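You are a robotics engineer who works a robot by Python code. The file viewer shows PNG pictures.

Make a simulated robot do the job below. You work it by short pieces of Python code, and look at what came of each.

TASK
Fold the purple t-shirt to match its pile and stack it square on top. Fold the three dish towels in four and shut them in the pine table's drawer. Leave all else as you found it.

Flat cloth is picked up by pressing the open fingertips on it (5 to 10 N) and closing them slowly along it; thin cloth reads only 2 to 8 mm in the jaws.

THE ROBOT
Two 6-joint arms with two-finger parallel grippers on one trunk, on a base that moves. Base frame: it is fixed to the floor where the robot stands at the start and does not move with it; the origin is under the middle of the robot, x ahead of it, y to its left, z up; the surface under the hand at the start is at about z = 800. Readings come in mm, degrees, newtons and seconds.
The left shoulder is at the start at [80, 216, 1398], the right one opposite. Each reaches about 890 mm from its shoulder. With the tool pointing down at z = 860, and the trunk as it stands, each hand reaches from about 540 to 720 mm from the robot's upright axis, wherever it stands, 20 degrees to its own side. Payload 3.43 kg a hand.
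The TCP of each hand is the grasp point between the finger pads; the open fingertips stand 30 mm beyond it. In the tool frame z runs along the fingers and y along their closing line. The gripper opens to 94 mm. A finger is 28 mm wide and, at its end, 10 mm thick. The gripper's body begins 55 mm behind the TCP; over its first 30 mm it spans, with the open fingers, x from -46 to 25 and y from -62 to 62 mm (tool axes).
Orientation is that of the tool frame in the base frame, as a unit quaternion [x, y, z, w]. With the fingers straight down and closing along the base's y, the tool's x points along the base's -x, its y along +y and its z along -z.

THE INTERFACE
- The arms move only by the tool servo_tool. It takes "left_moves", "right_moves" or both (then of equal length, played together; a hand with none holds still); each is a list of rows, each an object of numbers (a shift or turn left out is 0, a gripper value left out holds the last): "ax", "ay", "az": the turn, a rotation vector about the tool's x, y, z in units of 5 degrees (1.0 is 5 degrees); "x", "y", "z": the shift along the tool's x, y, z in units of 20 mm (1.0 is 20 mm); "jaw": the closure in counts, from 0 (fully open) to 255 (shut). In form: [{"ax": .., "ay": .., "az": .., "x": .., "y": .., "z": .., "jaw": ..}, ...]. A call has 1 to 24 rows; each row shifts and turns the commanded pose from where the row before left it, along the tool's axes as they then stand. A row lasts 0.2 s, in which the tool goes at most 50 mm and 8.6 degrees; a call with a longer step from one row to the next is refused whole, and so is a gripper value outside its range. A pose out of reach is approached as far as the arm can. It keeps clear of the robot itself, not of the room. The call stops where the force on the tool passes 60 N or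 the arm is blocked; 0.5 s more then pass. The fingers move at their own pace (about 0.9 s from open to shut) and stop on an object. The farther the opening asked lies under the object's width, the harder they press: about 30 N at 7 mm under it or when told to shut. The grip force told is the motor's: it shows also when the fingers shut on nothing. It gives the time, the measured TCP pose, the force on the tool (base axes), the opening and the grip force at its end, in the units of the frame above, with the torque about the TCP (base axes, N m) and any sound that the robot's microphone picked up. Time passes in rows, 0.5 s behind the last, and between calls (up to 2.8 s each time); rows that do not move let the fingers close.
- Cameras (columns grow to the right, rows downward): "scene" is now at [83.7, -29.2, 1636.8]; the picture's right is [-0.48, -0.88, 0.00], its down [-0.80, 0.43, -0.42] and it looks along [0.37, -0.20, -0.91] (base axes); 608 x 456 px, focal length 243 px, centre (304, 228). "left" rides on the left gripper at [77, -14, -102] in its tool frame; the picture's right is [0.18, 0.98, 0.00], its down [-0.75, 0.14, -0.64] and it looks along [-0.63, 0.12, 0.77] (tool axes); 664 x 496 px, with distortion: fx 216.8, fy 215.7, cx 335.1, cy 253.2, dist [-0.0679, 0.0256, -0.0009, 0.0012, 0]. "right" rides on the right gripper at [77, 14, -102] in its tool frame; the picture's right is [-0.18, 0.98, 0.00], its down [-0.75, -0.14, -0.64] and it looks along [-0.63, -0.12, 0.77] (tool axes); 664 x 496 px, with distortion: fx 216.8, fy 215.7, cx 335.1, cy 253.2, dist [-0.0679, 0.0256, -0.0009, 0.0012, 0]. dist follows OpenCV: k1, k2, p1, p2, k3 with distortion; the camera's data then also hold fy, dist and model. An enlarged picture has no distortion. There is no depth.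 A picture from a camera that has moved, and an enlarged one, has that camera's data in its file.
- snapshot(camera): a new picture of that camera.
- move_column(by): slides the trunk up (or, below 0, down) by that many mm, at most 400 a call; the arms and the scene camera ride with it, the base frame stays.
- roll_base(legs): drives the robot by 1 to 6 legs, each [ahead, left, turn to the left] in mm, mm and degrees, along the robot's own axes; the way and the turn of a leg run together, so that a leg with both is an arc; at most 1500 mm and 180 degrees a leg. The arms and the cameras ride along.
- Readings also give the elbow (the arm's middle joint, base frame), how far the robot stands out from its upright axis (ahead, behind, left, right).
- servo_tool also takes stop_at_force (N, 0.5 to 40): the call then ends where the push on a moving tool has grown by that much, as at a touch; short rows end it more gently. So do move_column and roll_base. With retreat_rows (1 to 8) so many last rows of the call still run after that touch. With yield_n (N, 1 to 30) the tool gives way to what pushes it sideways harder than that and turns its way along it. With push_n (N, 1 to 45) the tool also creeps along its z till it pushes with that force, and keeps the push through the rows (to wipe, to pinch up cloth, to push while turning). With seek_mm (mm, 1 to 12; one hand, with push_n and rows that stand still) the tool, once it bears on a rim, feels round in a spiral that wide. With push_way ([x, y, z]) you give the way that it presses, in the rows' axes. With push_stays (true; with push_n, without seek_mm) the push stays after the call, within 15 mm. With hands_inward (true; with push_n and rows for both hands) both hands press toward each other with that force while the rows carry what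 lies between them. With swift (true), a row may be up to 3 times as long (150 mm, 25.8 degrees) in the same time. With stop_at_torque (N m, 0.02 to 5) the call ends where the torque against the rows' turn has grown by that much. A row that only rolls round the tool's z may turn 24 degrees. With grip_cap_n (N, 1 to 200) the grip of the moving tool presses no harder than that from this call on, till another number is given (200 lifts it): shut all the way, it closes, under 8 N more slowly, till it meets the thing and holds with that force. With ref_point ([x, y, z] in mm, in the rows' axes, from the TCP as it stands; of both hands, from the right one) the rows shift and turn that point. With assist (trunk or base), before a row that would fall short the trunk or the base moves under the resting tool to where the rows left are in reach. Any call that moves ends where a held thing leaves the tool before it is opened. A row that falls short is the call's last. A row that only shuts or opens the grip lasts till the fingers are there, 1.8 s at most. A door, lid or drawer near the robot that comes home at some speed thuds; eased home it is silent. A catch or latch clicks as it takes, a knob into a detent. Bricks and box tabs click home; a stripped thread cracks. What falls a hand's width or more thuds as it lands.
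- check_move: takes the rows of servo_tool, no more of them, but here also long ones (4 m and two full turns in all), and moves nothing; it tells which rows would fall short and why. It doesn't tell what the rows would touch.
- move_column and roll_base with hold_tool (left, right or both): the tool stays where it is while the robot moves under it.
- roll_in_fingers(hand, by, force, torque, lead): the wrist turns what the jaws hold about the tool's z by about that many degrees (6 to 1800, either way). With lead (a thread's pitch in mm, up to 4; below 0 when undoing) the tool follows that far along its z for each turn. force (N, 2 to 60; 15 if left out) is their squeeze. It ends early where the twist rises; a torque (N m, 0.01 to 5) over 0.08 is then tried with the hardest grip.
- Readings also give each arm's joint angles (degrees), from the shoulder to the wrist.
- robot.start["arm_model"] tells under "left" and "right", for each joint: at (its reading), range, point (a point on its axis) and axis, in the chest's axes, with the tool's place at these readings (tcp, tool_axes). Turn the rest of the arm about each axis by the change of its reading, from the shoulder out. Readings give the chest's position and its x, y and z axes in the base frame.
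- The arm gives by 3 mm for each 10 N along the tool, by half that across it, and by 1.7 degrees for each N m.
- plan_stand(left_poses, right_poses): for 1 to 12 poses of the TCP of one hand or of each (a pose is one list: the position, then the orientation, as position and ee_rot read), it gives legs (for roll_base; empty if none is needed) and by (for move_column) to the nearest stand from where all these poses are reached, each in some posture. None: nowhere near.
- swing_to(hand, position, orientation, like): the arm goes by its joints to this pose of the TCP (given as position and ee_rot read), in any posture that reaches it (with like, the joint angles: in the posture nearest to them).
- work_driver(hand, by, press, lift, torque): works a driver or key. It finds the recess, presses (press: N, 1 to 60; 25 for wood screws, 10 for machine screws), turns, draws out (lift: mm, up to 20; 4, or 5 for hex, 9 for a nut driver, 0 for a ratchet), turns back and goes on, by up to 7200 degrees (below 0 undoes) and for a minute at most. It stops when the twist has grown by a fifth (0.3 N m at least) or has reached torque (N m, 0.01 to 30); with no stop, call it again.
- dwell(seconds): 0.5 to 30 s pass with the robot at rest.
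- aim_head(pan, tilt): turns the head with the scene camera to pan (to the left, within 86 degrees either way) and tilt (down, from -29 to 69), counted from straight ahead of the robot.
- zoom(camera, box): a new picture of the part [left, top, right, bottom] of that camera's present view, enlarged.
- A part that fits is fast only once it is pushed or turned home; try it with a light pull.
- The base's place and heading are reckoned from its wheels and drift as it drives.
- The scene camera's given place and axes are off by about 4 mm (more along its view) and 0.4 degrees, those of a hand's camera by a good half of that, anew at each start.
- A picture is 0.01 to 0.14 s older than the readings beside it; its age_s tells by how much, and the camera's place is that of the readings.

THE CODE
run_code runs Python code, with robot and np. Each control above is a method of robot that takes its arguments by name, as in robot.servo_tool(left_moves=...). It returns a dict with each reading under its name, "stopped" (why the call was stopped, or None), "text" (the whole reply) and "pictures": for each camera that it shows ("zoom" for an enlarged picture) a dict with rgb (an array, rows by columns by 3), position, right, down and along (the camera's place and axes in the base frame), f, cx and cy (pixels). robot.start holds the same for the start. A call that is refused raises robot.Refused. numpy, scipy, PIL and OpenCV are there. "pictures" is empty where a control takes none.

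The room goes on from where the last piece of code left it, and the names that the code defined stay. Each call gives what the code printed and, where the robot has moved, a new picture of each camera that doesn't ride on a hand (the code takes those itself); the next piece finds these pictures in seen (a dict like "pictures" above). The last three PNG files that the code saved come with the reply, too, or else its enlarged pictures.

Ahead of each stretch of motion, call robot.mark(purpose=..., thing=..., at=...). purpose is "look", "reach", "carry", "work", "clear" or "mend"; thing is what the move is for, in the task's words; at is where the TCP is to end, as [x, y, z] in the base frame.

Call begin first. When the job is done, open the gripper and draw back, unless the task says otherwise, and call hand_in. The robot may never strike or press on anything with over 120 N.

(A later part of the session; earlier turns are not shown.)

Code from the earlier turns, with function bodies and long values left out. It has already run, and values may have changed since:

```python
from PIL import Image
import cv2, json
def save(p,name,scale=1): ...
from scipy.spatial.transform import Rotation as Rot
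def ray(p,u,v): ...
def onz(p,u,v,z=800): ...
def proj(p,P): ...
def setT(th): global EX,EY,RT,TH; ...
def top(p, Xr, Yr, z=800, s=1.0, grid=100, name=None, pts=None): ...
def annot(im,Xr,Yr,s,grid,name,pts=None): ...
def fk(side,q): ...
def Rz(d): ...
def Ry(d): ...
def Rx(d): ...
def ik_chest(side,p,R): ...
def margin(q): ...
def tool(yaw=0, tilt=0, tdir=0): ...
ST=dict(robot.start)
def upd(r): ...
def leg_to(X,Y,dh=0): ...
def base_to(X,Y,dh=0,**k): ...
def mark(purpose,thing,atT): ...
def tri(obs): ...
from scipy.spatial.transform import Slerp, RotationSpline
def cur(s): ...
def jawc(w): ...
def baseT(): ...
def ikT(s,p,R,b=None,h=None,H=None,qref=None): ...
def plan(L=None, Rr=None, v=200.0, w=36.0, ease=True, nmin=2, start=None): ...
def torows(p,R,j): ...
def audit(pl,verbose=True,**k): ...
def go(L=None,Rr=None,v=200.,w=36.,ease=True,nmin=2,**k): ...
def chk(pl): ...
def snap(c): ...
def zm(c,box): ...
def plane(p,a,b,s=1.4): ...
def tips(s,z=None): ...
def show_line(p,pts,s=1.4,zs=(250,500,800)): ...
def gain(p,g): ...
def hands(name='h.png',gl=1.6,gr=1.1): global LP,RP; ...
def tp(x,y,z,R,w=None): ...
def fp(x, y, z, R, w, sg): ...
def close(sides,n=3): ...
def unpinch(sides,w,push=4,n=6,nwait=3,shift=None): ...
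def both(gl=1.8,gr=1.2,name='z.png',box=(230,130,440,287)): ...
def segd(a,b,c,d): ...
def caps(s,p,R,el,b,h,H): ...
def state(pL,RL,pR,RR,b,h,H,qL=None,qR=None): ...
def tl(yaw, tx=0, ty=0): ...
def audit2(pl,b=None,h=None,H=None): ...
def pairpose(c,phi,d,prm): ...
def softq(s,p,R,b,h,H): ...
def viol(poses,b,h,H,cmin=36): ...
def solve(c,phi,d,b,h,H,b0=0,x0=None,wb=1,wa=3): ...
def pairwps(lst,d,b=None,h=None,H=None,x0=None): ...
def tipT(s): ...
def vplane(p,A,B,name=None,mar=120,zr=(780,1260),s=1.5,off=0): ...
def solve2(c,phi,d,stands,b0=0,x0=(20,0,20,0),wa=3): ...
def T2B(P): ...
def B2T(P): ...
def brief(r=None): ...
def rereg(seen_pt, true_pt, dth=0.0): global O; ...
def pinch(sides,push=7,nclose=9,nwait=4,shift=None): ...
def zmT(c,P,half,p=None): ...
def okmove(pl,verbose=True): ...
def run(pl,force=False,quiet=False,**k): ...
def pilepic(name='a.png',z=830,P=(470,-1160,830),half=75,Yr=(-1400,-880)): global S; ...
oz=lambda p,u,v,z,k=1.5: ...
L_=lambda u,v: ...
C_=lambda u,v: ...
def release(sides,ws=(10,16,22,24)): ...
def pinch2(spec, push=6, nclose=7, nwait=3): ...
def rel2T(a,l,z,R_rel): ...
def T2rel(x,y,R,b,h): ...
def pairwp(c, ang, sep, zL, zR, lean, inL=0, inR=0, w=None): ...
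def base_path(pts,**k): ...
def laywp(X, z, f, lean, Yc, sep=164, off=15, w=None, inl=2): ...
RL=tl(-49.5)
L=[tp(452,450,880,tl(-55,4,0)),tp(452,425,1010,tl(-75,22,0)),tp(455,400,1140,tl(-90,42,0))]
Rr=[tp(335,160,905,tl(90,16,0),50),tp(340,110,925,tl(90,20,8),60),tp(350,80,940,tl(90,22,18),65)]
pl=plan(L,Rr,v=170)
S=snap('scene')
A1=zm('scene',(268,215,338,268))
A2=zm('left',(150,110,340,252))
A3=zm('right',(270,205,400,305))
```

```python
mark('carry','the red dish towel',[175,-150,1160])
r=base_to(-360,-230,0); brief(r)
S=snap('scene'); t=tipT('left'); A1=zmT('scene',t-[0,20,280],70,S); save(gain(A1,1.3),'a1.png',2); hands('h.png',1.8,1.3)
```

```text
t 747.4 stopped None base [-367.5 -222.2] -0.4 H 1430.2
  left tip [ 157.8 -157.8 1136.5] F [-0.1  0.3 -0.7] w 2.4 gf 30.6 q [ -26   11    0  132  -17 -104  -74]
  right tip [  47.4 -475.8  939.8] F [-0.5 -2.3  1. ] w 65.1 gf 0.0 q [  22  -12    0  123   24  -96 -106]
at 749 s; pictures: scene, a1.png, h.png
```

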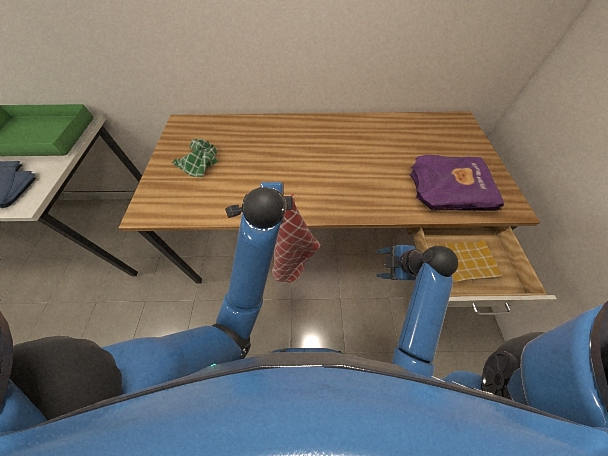

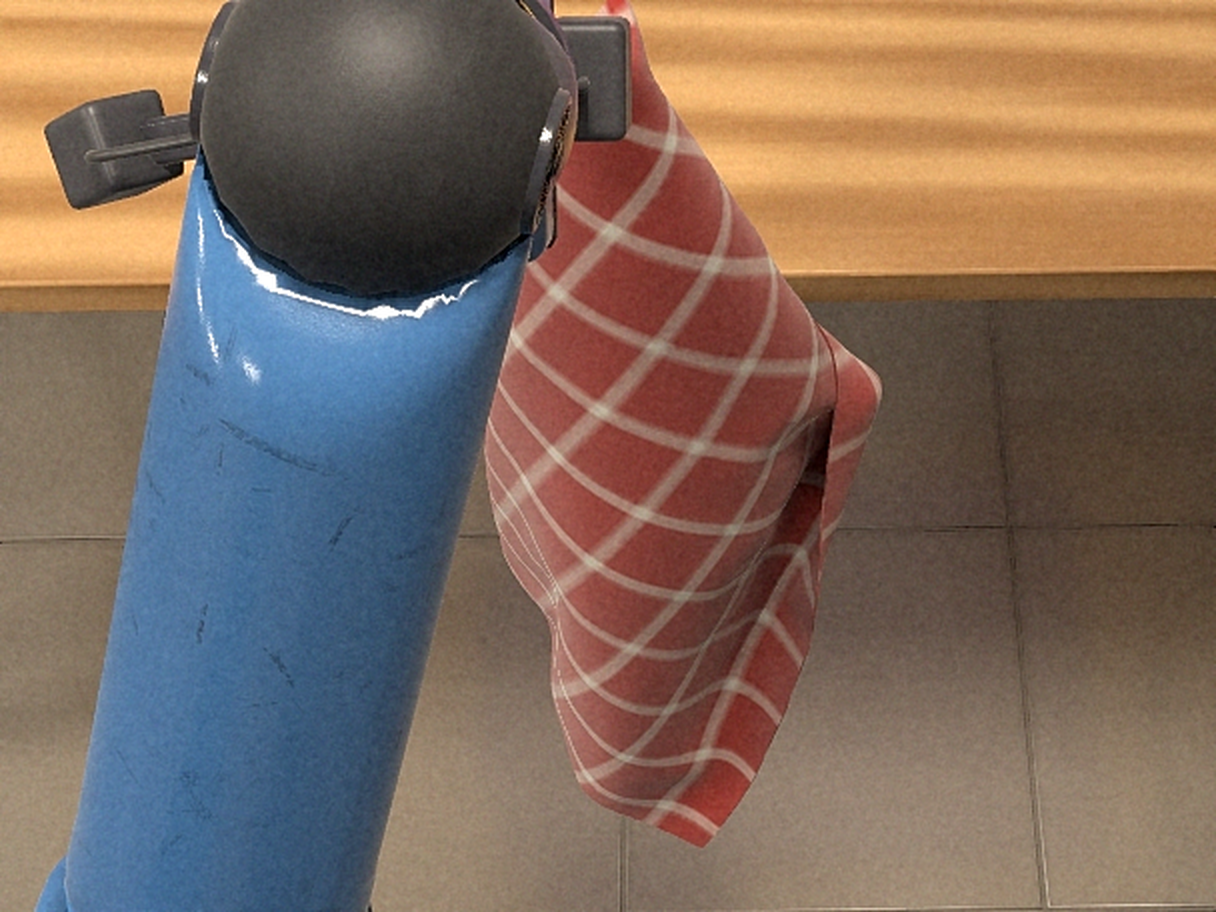

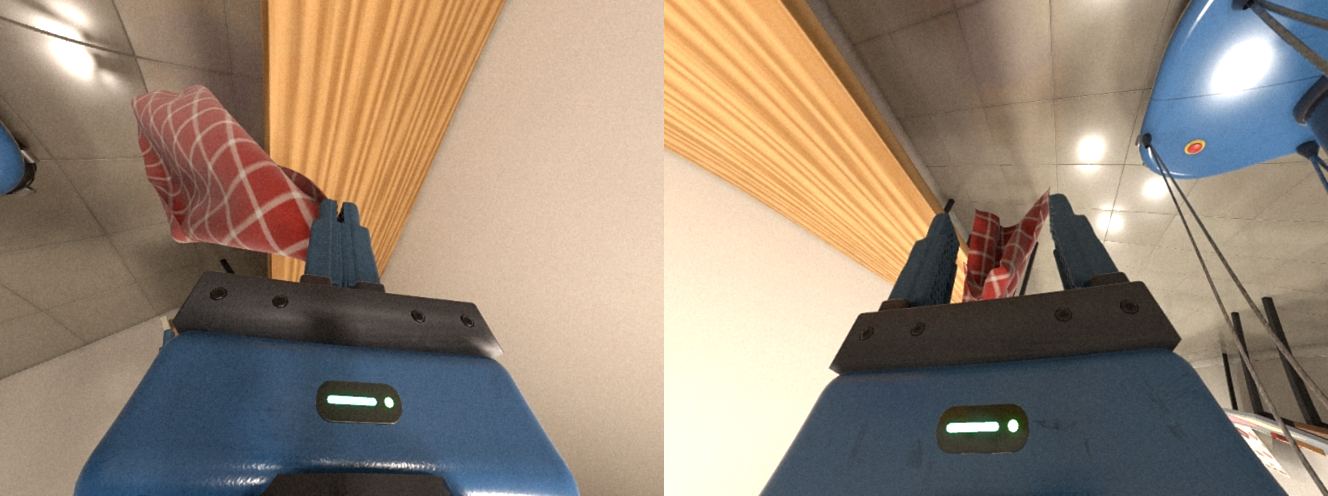

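```python
A3=zm('right',(265,180,430,305)); save(gain(A3,1.5),'a3.png',1.8)
A2=zm('left',(110,75,345,260)); save(gain(A2,1.7),'a2.png',1.6)
```

```text
at 753 s; pictures: a3.png, a2.png
```

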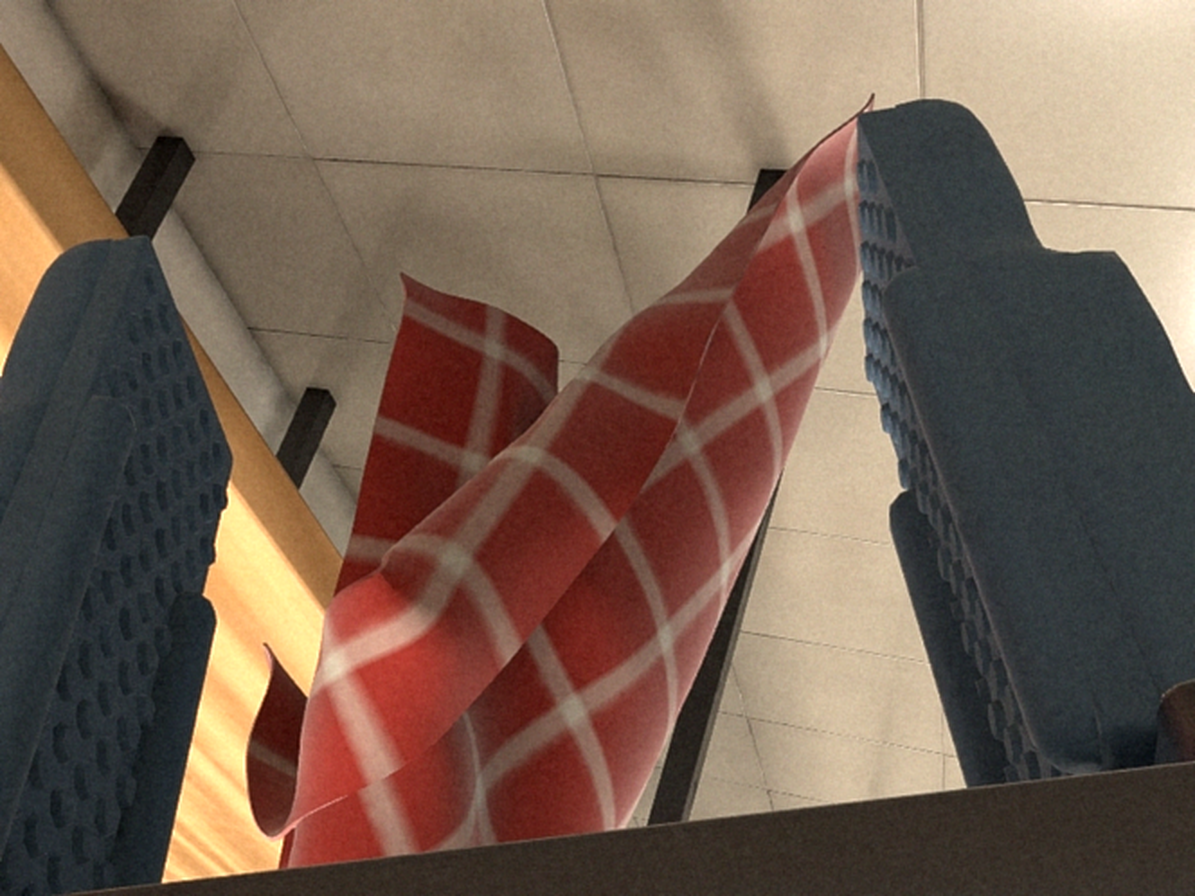

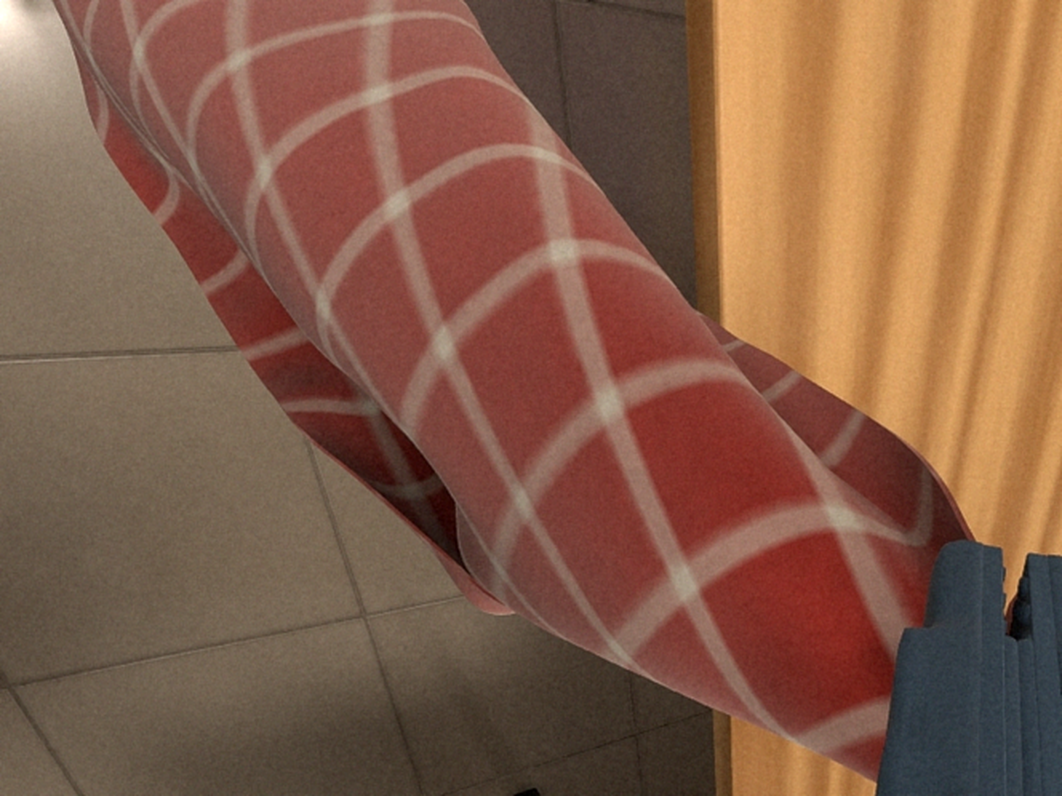

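```python
t=tipT('left')
def alongray(p,u,v,k,ref,dists):
    d=ray(p,u/k,v/k); d=d/np.linalg.norm(d); o=np.array(p['position']); out=[]
    for s in dists:
        P=B2T(o+d*s); out.append((P.round().tolist(),round(float(np.linalg.norm(P-ref)))))
    return out
print('C4',alongray(A3,402,273,1.8,t,(520,550,580,610)))
print('C2',alongray(A3,265,643,1.8,t,(380,410,440,470)))
print('C3',tri([(A3,873/1.8,95/1.8),(A1,705/2,848/2)]),'U',tri([(A3,330/1.8,610/1.8),(A1,882/2,390/2)]))
b,h=baseT()
for zl,ln,d in ((1140,42,-75),(1200,60,-75),(1250,70,-75),(1250,80,-90),(1300,80,-75)):
    RLx=tool(-90+d,ln,d); pL_=tp(b[0]+500,b[1]+60,zl,RLx)[0]
    for lr,dr in ((45,90),(65,90),(65,70),(80,80)):
        RRx=tool(dr,lr,dr); pR_=tp(b[0]+530,b[1]+10,zl-440,RRx)[0]
        s=state(pL_,RLx,pR_,RRx,b,0,1430,np.array(ST['left_joint angles']),np.array(ST['right_joint angles']))
        print(zl,ln,d,lr,dr,None if s is None else (s[:3],s[3].astype(int).tolist(),s[4].astype(int).tolist()))
```

```text
C4 [([221.0, -221.0, 739.0], 408), ([234.0, -200.0, 722.0], 423), ([248.0, -179.0, 705.0], 441), ([261.0, -158.0, 689.0], 459)]
C2 [([177.0, -280.0, 903.0], 264), ([192.0, -256.0, 894.0], 264), ([207.0, -232.0, 884.0], 268), ([222.0, -207.0, 874.0], 275)]
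C3 (array([  70. , -213. ,  635.3]), [14.0, 14.0]) U (array([ 163.1, -289.9,  898.1]), [5.5, 5.5])
1140 42 -75 45 90 None
1140 42 -75 65 90 None
1140 42 -75 65 70 None
1140 42 -75 80 80 None
1200 60 -75 45 90 ((np.float64(7.2), np.float64(7.1), 243), [6, 17, 0, 124, 64, -108, -131], [-8, 29, 0, 27, 52, -62, -111])
1200 60 -75 65 90 None
1200 60 -75 65 70 None
1200 60 -75 80 80 None
1250 70 -75 45 90 ((np.float64(12.5), np.float64(32.8), 273), [9, 18, 0, 125, 73, -102, -127], [-8, 20, 0, 53, 47, -73, -97])
1250 70 -75 65 90 None
1250 70 -75 65 70 ((np.float64(12.5), np.float64(32.1), 315), [9, 18, 0, 125, 73, -102, -127], [-4, 12, 0, 52, 75, -59, -107])
1250 70 -75 80 80 None
1250 80 -90 45 90 ((np.float64(10.8), np.float64(32.8), 273), [10, 21, 0, 111, 89, -104, -139], [-8, 20, 0, 53, 47, -73, -97])
1250 80 -90 65 90 None
1250 80 -90 65 70 ((np.float64(10.8), np.float64(32.1), 315), [10, 21, 0, 111, 89, -104, -139], [-4, 12, 0, 52, 75, -59, -107])
1250 80 -90 80 80 None
1300 80 -75 45 90 ((np.float64(19.2), np.float64(34.4), 286), [11, 19, 0, 126, 81, -96, -125], [-8, 17, 0, 67, 45, -81, -89])
1300 80 -75 65 90 ((np.float64(19.2), np.float64(28.0), 315), [11, 19, 0, 126, 81, -96, -125], [-2, 21, 0, 48, 67, -80, -108])
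1300 80 -75 65 70 ((np.float64(19.2), np.float64(48.6), 315), [11, 19, 0, 126, 81, -96, -125], [-4, 7, 0, 69, 69, -63, -94])
1300 80 -75 80 80 ((np.float64(19.2), np.float64(16.1), 315), [11, 19, 0, 126, 81, -96, -125], [0, 21, 0, 36, 87, -76, -122])
at 753 s; pictures: none, as the robot has not moved
```

```python
b,h=baseT(); t=tipT('left'); tr=tipT('right')
L=[];Rr=[]
R0r=cur('right')[1]; RA=tool(35,45,35); sl=Slerp([0,1],Rot.from_matrix([R0r,RA]))
for f in (0.2,0.4,0.6,0.8,1):
    L.append(tp(t[0]+5*f,t[1]+10*f,t[2]+55*f,tl(-90+205*f,42+10*f,0)))
    Rr.append(tp(*(tr+(np.array([20,-360,860])-tr)*f),sl(f).as_matrix(),65))
pl=plan(L,Rr,v=120,w=40); audit(pl); audit2(pl); print(okmove(pl))
for d,ln in ((25,50),(35,55),(45,60),(20,65)):
    RRx=tool(d,ln,d); pR_=tp(100,-175,765,RRx)[0]
    s=state(L[-1][0],L[-1][1],pR_,RRx,b,h,1430,np.array([-26,11,0,132,-17,-104,130]),np.array(ST['right_joint angles']))
    p2=plan(None,[(pR_,RRx)],v=400,w=42)
    print(d,ln,None if s is None else (s[:3],s[4].astype(int).tolist()),okmove(p2))
```

```text
audit left rows 27 margin (np.float64(8.6), 27, array([ -28.,   11.,    0.,  138.,  -22., -100.,  129.])) elbow z 1081 jump 8 end q [ -28.   11.    0.  138.  -22. -100.  129.]
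 audit right rows 27 margin (np.float64(19.0), 0, array([  23.,  -12.,    0.,  123.,   25.,  -96., -106.])) elbow z 1068 jump 2 end q [  5. -28.   0. 113.  35. -53. -54.]
 clearance [275, 275, 275, 275, 275, 275, 275, 276, 277, 278, 278, 279, 280, 277, 271, 268, 267, 268, 271, 275, 281, 289, 289, 286, 282, 278, 274, 273]
True
25 50 ((np.float64(8.6), np.float64(52.8), 178), [-40, -4, 0, 73, -31, -22, 38]) True
35 55 ((np.float64(8.6), np.float64(50.5), 208), [-34, -5, 0, 71, 7, -10, -8]) True
45 60 ((np.float64(8.6), np.float64(45.7), 235), [-26, -4, 0, 66, 80, -17, -89]) True
20 65 ((np.float64(8.6), np.float64(40.0), 189), [-46, -3, 0, 60, 78, 23, -65]) True
at 755 s; pictures: scene
```

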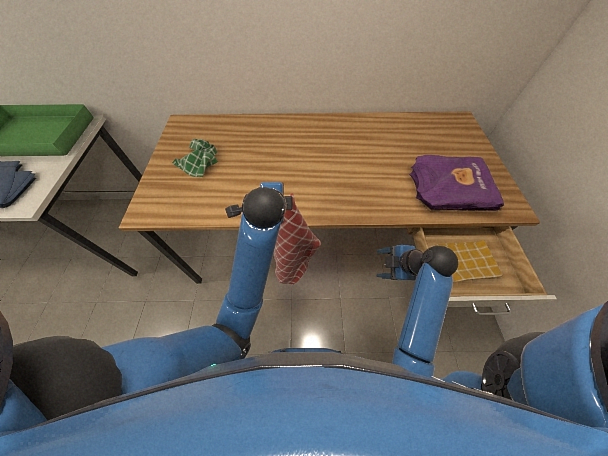

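```python
mark('reach','the red dish towel',[20,-360,885])
r=run(pl)
S=snap('scene'); t=tipT('left'); A1=zmT('scene',t-[0,20,300],70,S); save(gain(A1,1.4),'a1.png',2); hands('h.png',1.8,1.3)
```

```text
t 761.1 stopped None base [-367.3 -221.8] -0.4 H 1430.2
  left tip [ 163.8 -146.6 1191.2] F [ 0.8 -1.1 -1.9] w 2.4 gf 29.7 q [ -27   11    0  138  -21 -100  129]
  right tip [  19.7 -359.3  859.8] F [-0.1 -3.1  1.6] w 65.1 gf 0.1 q [  4 -28   0 113  35 -53 -54]
  err left [ 1.1  1.3 -0.2] 0.3
  err right [-0.3  0.8 -0.2] 0.3
at 763 s; pictures: scene, a1.png, h.png
```

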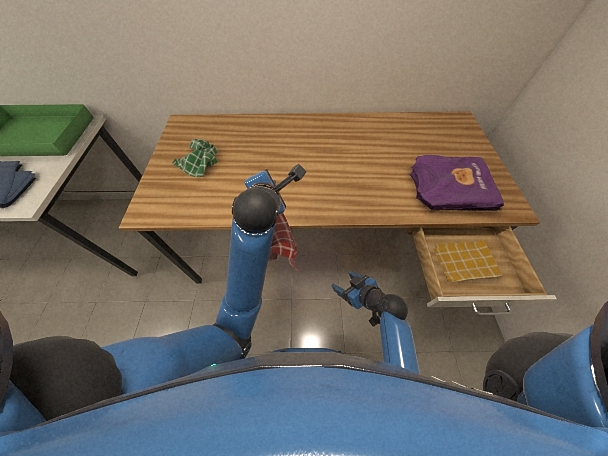

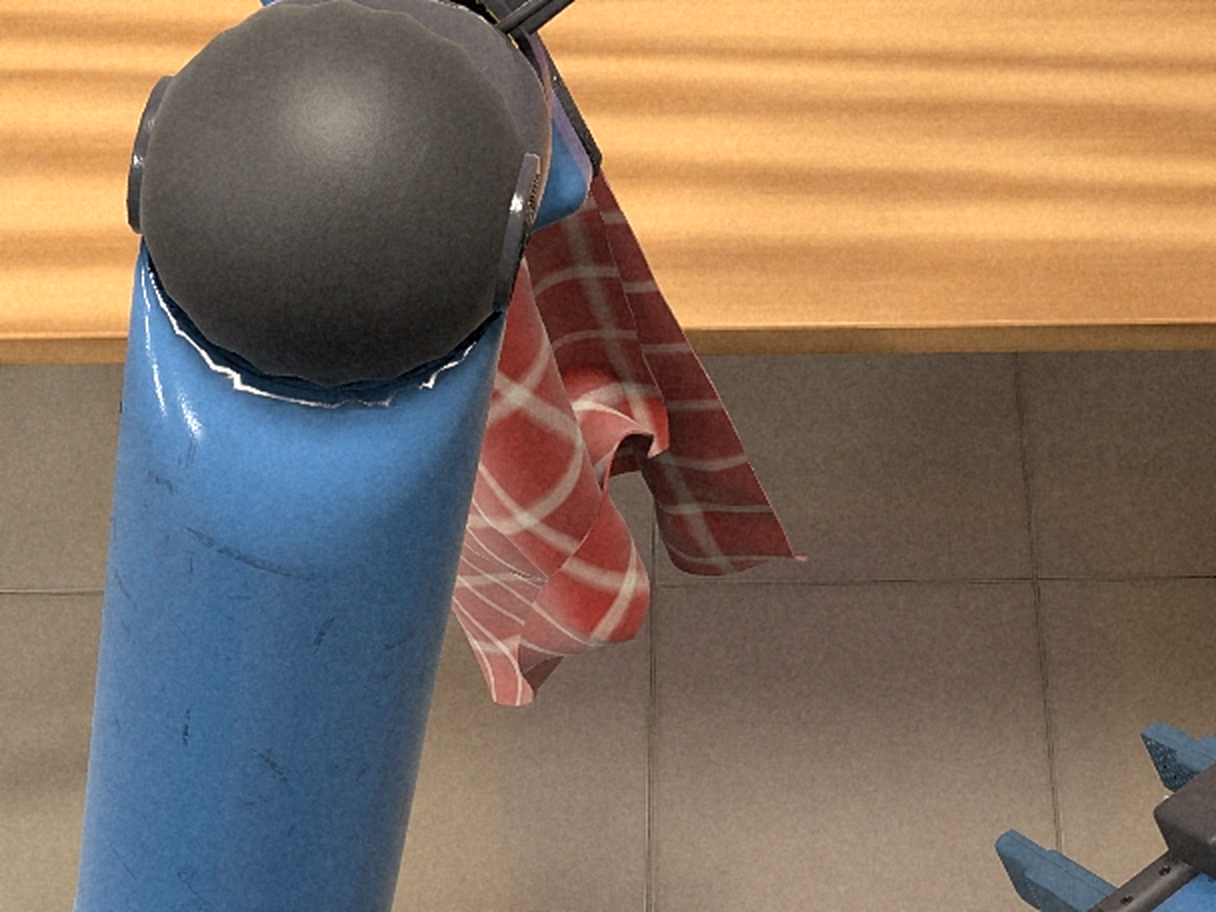

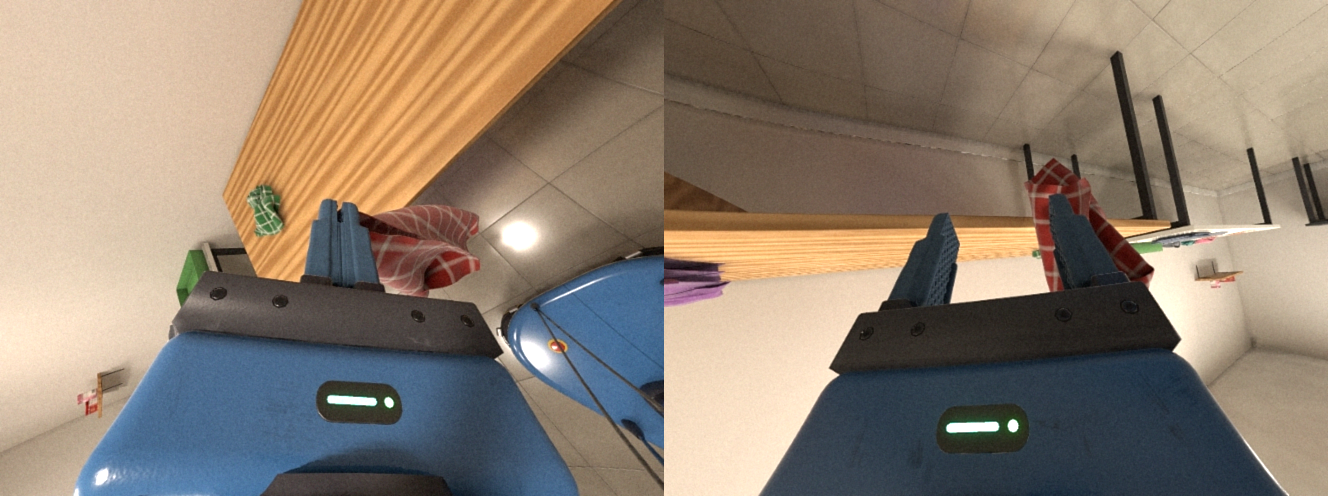

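```python
S=snap('scene'); A1=zmT('scene',t-[0,20,330],45,S); save(gain(A1,1.4),'a1.png',2)
A2=zm('left',(345,185,505,305)); save(gain(A2,1.9),'a2.png',1.6)
A3=zm('right',(330,145,510,295)); save(gain(A3,1.6),'a3.png',1.6)
```

```text
at 767 s; pictures: a1.png, a2.png, a3.png
```

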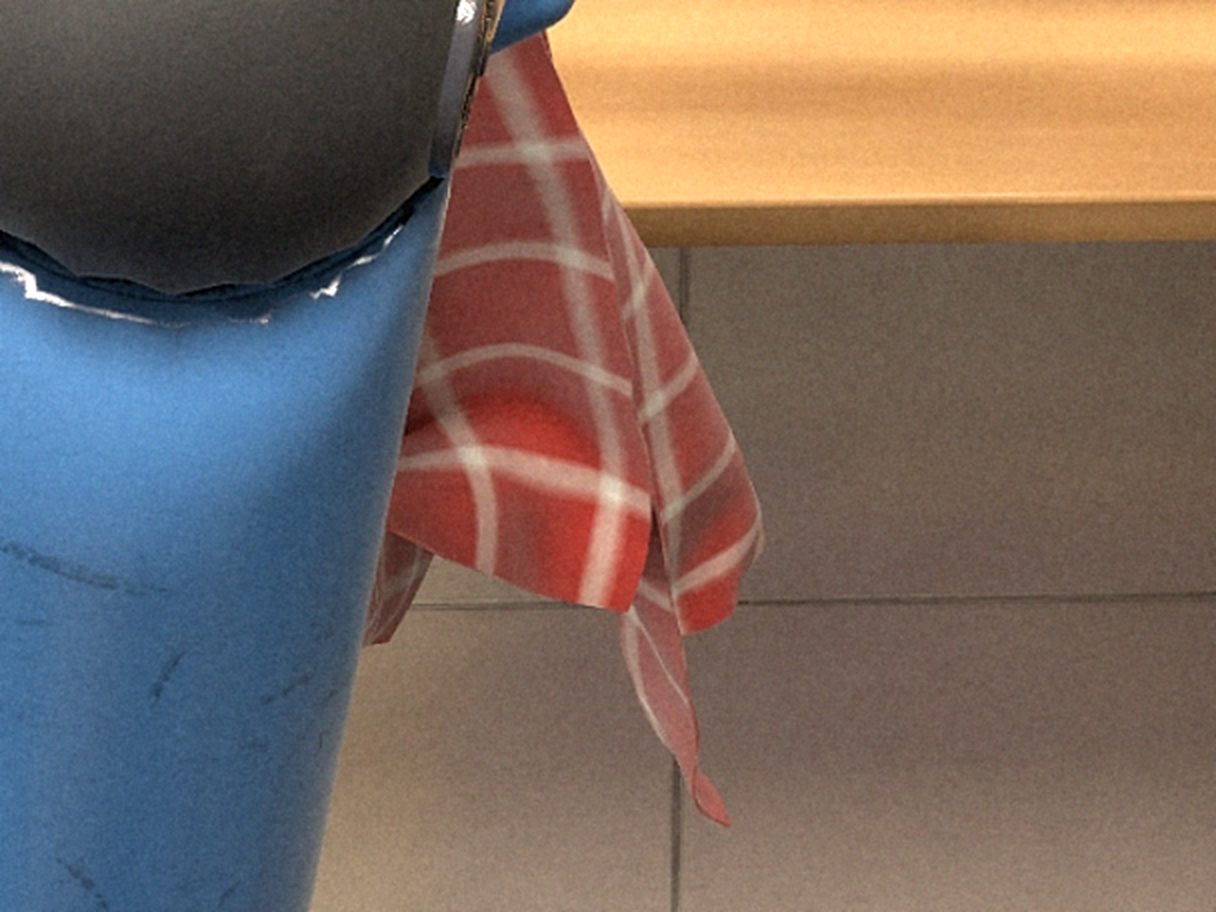

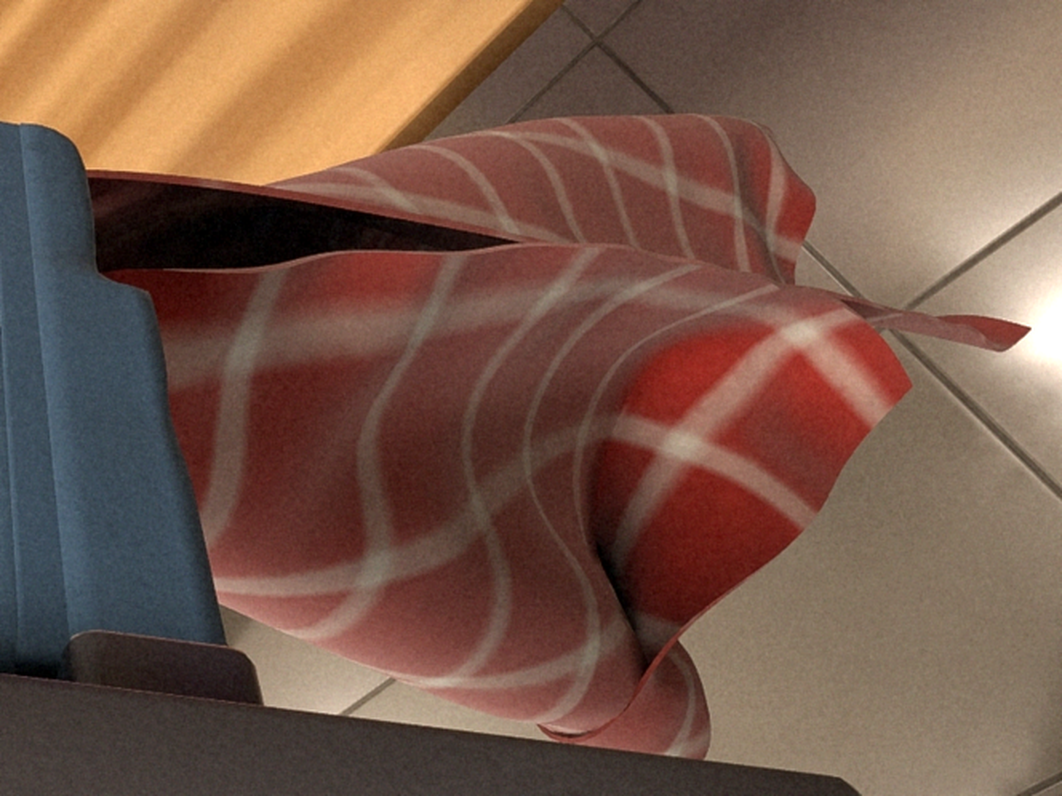

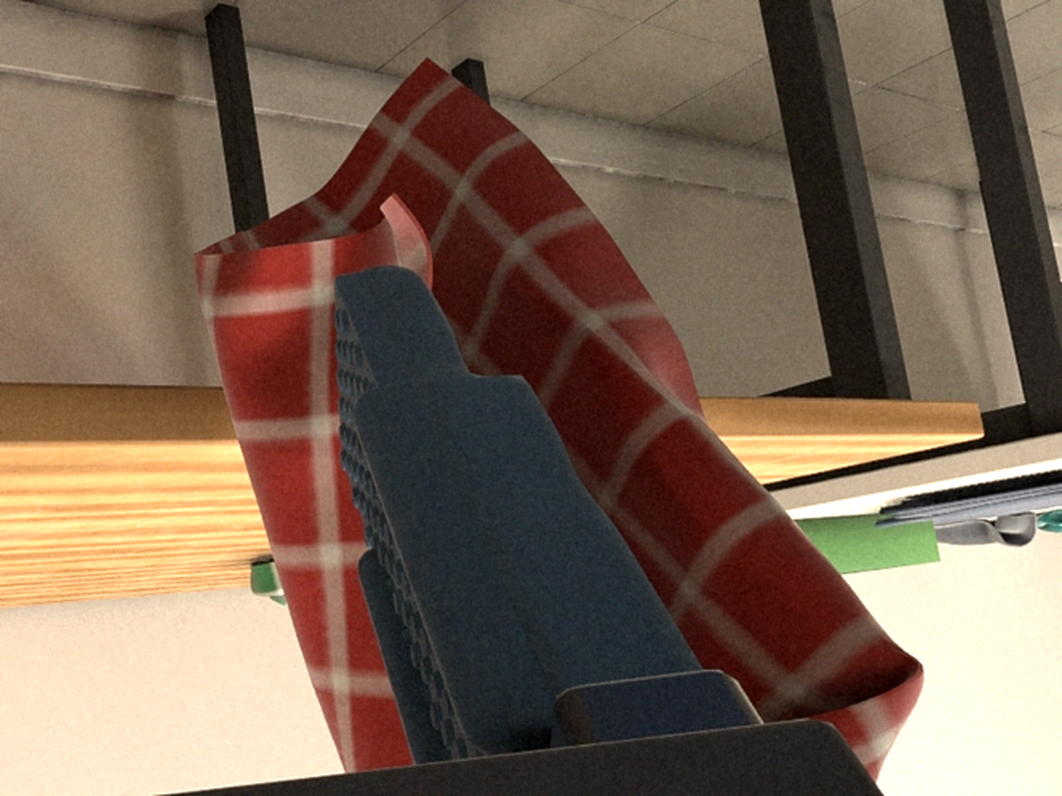

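```python
upd(robot.dwell(seconds=8))
ims=[]
for i in range(6):
    z=zm('scene',(262,215,322,290)); ims.append(cv2.resize(gain(z,1.4)['rgb'],None,fx=0.66,fy=0.66)); 
Image.fromarray(np.vstack([np.hstack(ims[:3]),np.hstack(ims[3:])])).save('z.png')
```

```text
at 776 s; pictures: scene, z.png
```

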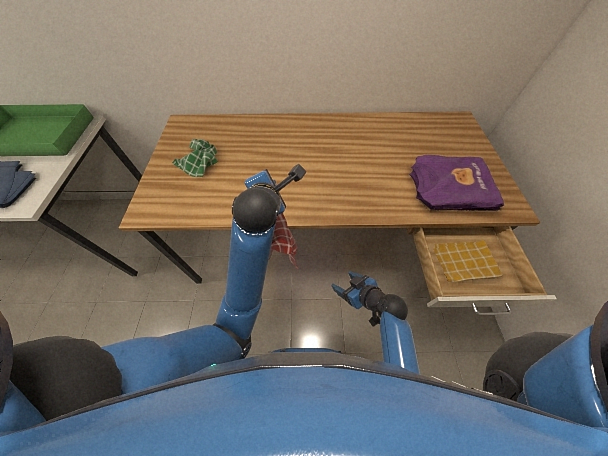

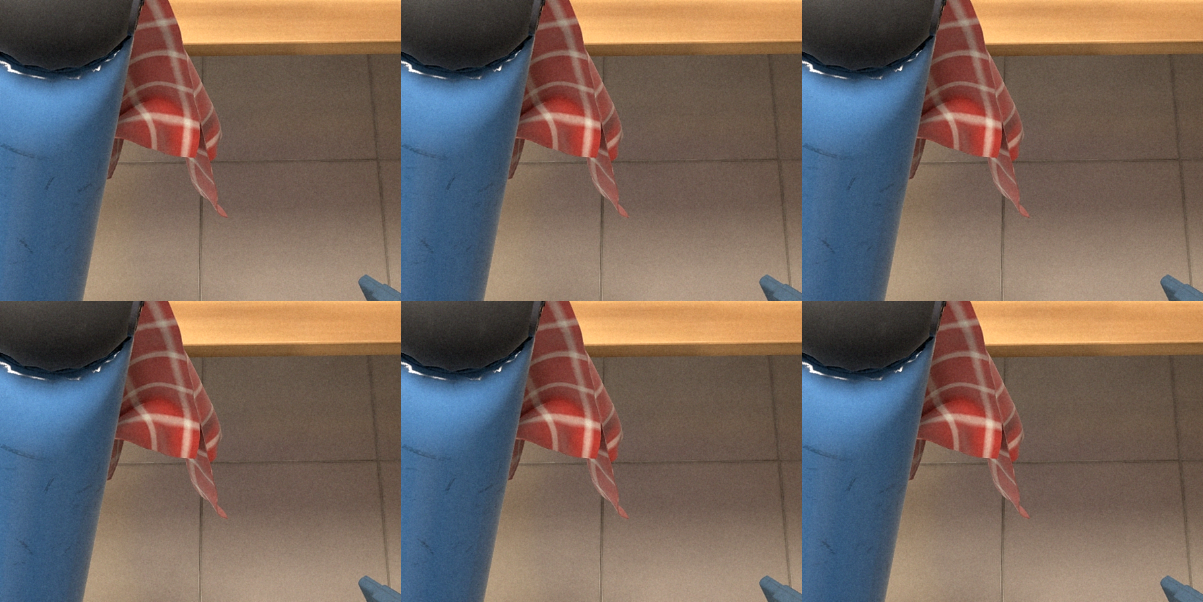

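```python
S=snap('scene'); A1=zm('scene',(272,238,312,272)); save(gain(A1,1.6),'a1.png',2)
A2=zm('left',(440,190,510,250)); save(gain(A2,1.9),'a2.png',1.6)
A3=zm('right',(350,150,430,220)); save(gain(A3,1.6),'a3.png',1.6)
```

```text
at 776 s; pictures: a1.png, a2.png, a3.png
```

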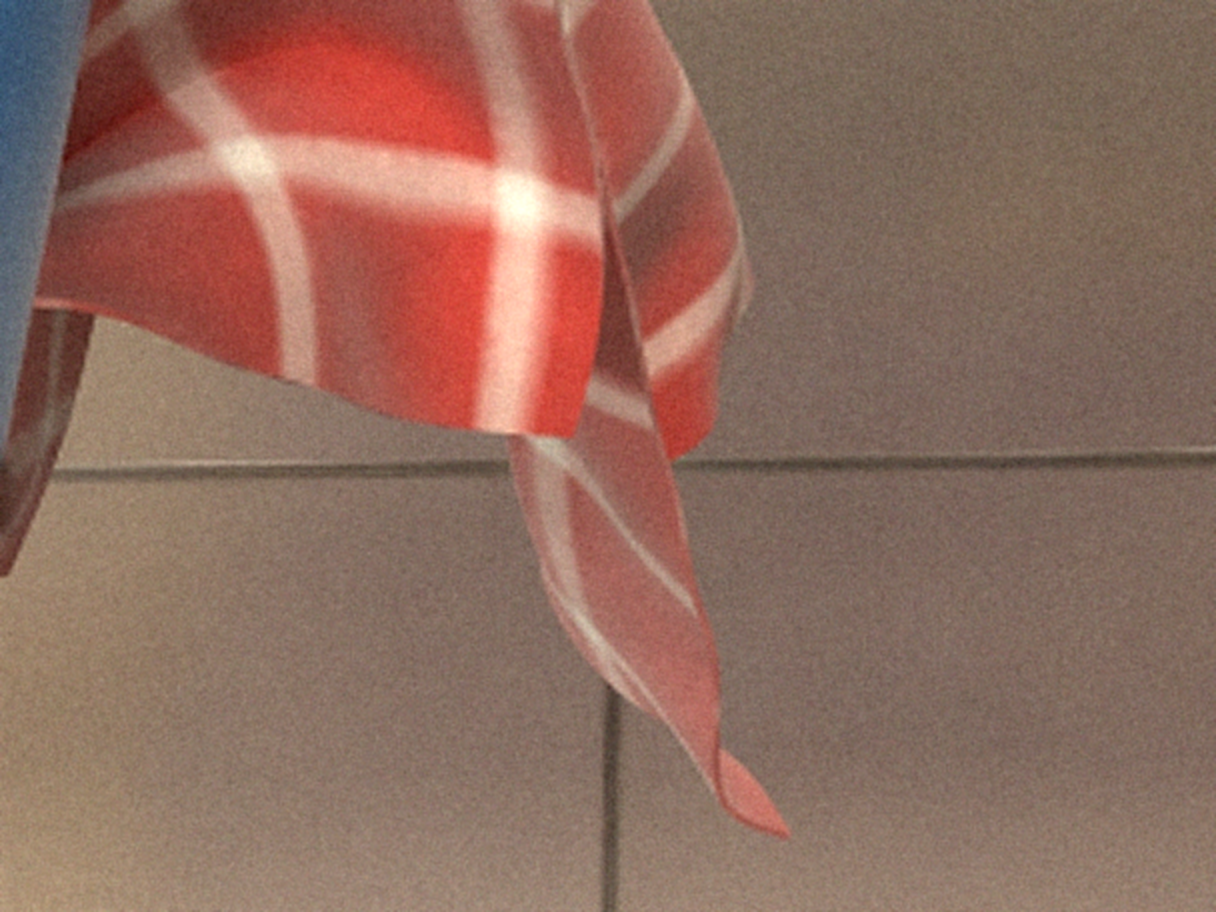

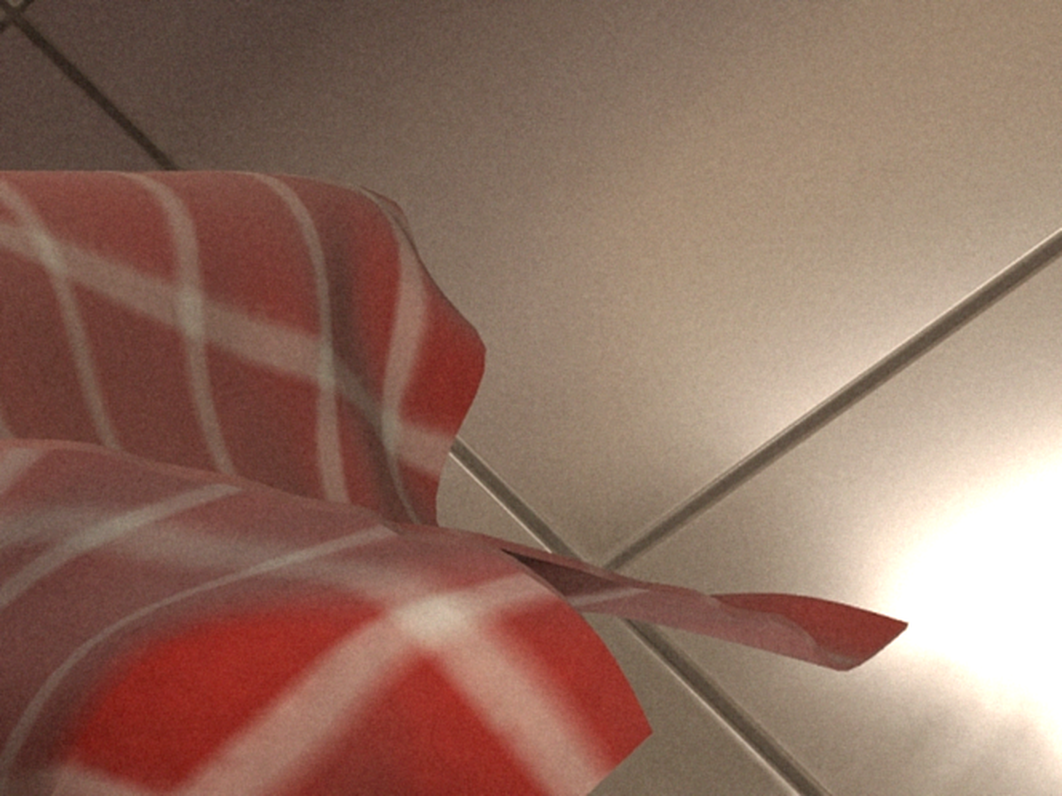

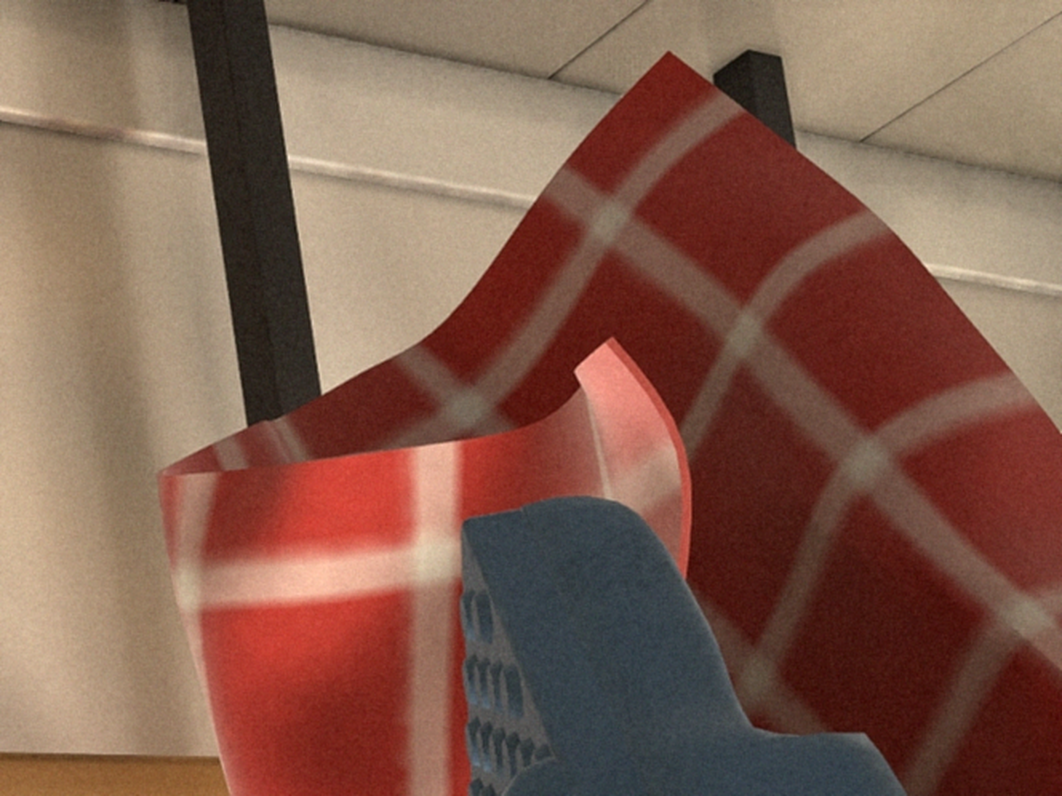

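```python
C4,e=tri([(A1,790/2,838/2),(A2,908/1.6,624/1.6),(A3,612/1.6,338/1.6)]); print('C4',C4,e)
print('long edge at 1st line',tri([(A1,718/2,795/2),(A2,845/1.6,669/1.6),(A3,683/1.6,460/1.6)]))
print('short edge',tri([(A2,720/1.6,595/1.6),(A3,576/1.6,373/1.6)]), tri([(A1,655/2,715/2),(A3,576/1.6,373/1.6)]))
print('long edge 2nd line',tri([(A1,697/2,612/2),(A2,645/1.6,590/1.6)]))
print('C2',tri([(A1,573/2,437/2),(A2,652/1.6,733/1.6)]))
print('far fold',tri([(A1,752/2,280/2),(A3,160/1.6,473/1.6)]))
print('right cam',B2T(A3['position']))
```

```text
C4 [  99.9 -206.5  777.7] [0.5, 1.0, 1.5]
long edge at 1st line (array([  99.8, -196.8,  793.1]), [0.8, 0.8, 1.1])
short edge (array([ 119.1, -192.3,  771.8]), [0.7, 0.7]) (array([ 123.8, -186.3,  768.9]), [0.0, 0.0])
long edge 2nd line (array([ 124.2, -190.6,  805.2]), [3.1, 3.1])
C2 (array([ 103.4, -181.2,  906.3]), [0.4, 0.4])
far fold (array([ 205.7, -199.7,  750.8]), [0.4, 0.4])
right cam [-109.56960543 -431.71765048  898.6       ]
at 776 s; pictures: none, as the robot has not moved
```

```python
RA=tool(30,48,30); tg=np.array([123,-188.5,783.]); zt=RA[:,2]
mark('reach','the red dish towel',tg-30*zt)
pl=plan(None,[tp(*(tg-110*zt+[8,-20,-8]),tool(32,47,32),55),tp(*(tg-55*zt),RA,50),tp(*tg,RA,46)],v=130); audit(pl); audit2(pl)
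r=run(pl)
RP=snap('right'); save(gain(zm('right',(230,120,450,300)),1.6),'z.png',1.5); save(gain(zm('scene',(265,235,345,295)),1.5),'z2.png',1.5)
```

```text
audit right rows 10 margin (np.float64(34.4), 0, array([  5., -28.,   0., 113.,  35., -53., -54.])) elbow z 1066 jump 11 end q [-32.  -4.   0.  77.  -3. -25.   4.]
 clearance [272, 260, 242, 227, 216, 208, 196, 189, 190, 193, 196]
t 778.3 stopped None base [-367.3 -221.8] -0.4 H 1430.2
  left tip [ 164.4 -146.4 1190.7] F [ 1.2 -0.7 -2.1] w 2.4 gf 30.6 q [ -27   11    0  138  -21 -100  129]
  right tip [ 123.5 -188.9  783.4] F [-1.2 -1.4  1.4] w 47.2 gf 0.0 q [-32  -4   0  77  -3 -26   4]
  err right [ 0.5 -0.4  0.4] 0.4
at 778 s; pictures: scene, z.png, z2.png
```

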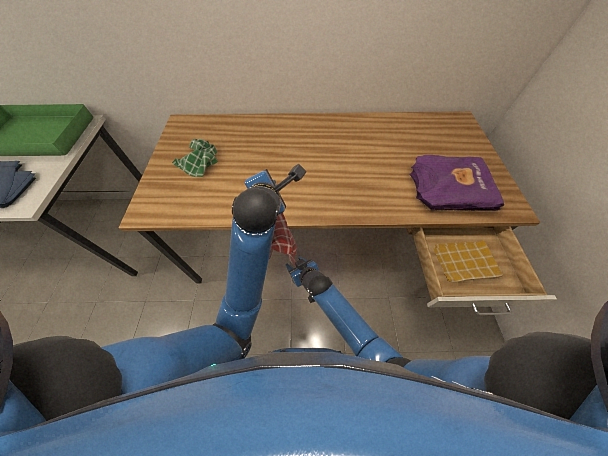

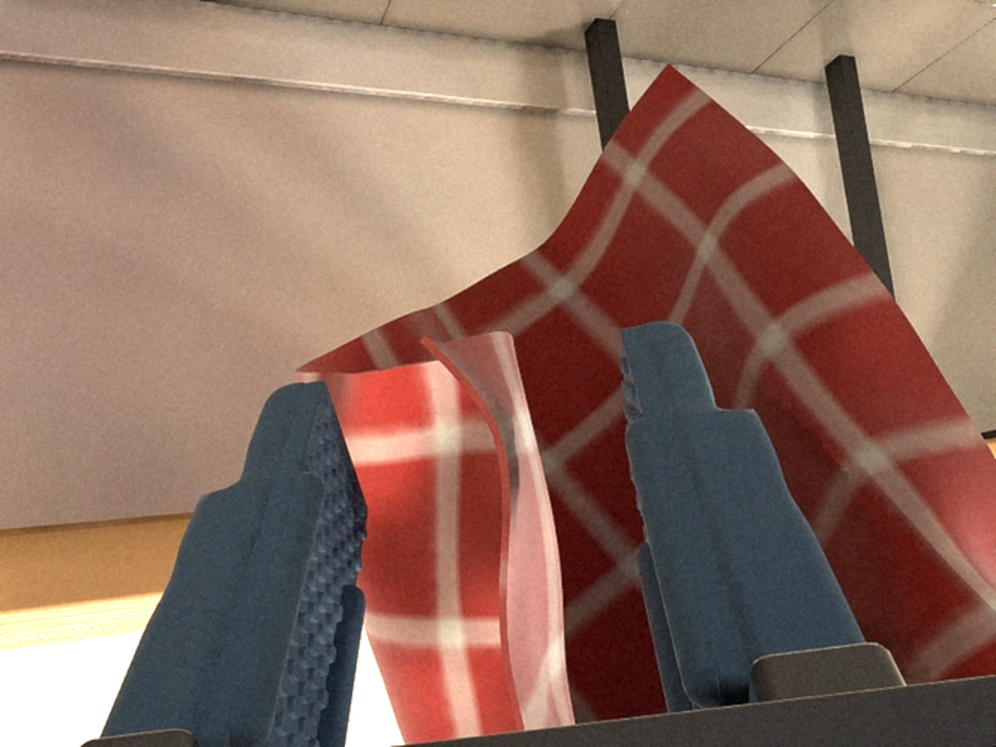

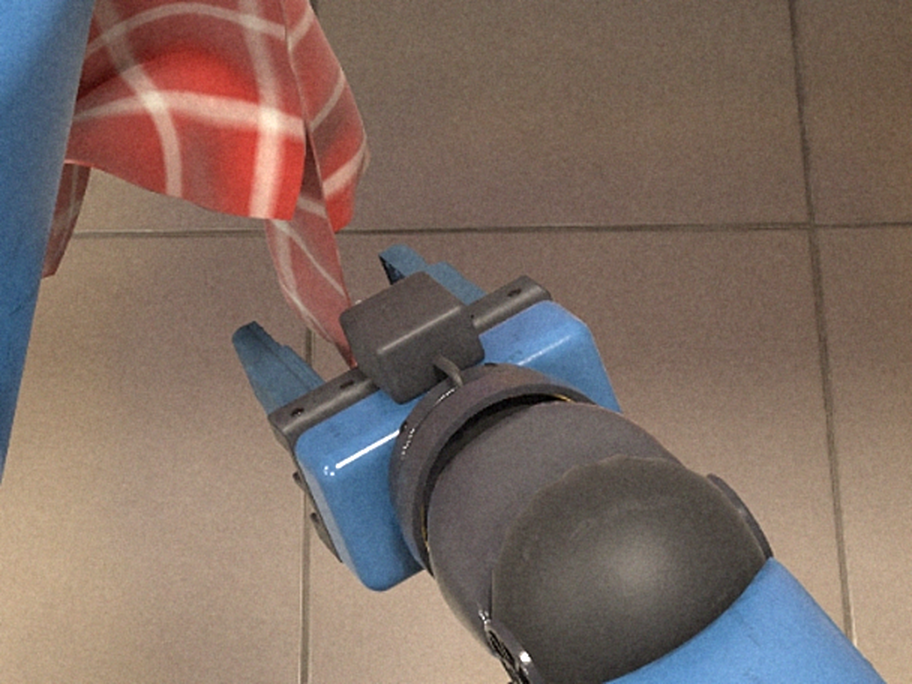

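```python
r=close(['right'],3)
assert ST['right_grip_width']>0.4 or True
tL=tipT('left'); tR=tipT('right')
RfR=tl(90,40,-12); sl=Slerp([0,1],Rot.from_matrix([cur('right')[1],RfR]))
L=[];Rr=[]
for f in (0.2,0.4,0.6,0.8,1):
    pl_=tL+(np.array([150,-25,1130])-tL)*f; th=np.radians(6+84*f); Ld=408-18*np.sin(np.pi*min(f,0.75)/1.5)
    pr_=pl_+np.array([-41*(1-f),-Ld*np.sin(th),-Ld*np.cos(th)])
    L.append(tp(*pl_,tl(115-100*f,52-10*f,0))); Rr.append(tp(*pr_,sl(f).as_matrix()))
pl=plan(L,Rr,v=150,w=30); audit(pl); audit2(pl); print(okmove(pl))
save(gain(zm('right',(230,120,450,300)),1.6),'z.png',1.2)
```

```text
t 780.2 stopped None base [-367.3 -221.8] -0.4 H 1430.2
  left tip [ 164.  -146.6 1190.8] F [ 0.8 -0.9 -1.8] w 2.4 gf 30.2 q [ -27   11    0  138  -21 -100  129]
  right tip [ 123.5 -189.3  783.5] F [-1.4 -1.1  0.6] w 5.9 gf 30.2 q [-32  -3   0  77  -2 -26   4]
 audit left rows 18 margin (np.float64(6.5), 11, array([ -13.,    6.,    0.,  140.,  -10., -101.,   60.])) elbow z 1071 jump 7 end q [  -3.    4.    0.  140.   -3. -102.   17.]
 audit right rows 18 margin (np.float64(10.3), 18, array([ -14.,    6.,    0.,  137.,  -20., -104.,  -89.])) elbow z 1066 jump 9 end q [ -14.    6.    0.  137.  -20. -104.  -89.]
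 clearance [197, 206, 222, 237, 250, 257, 244, 233, 225, 219, 216, 215, 218, 224, 231, 239, 250, 250, 248]
True
at 780 s; pictures: scene, z.png
```

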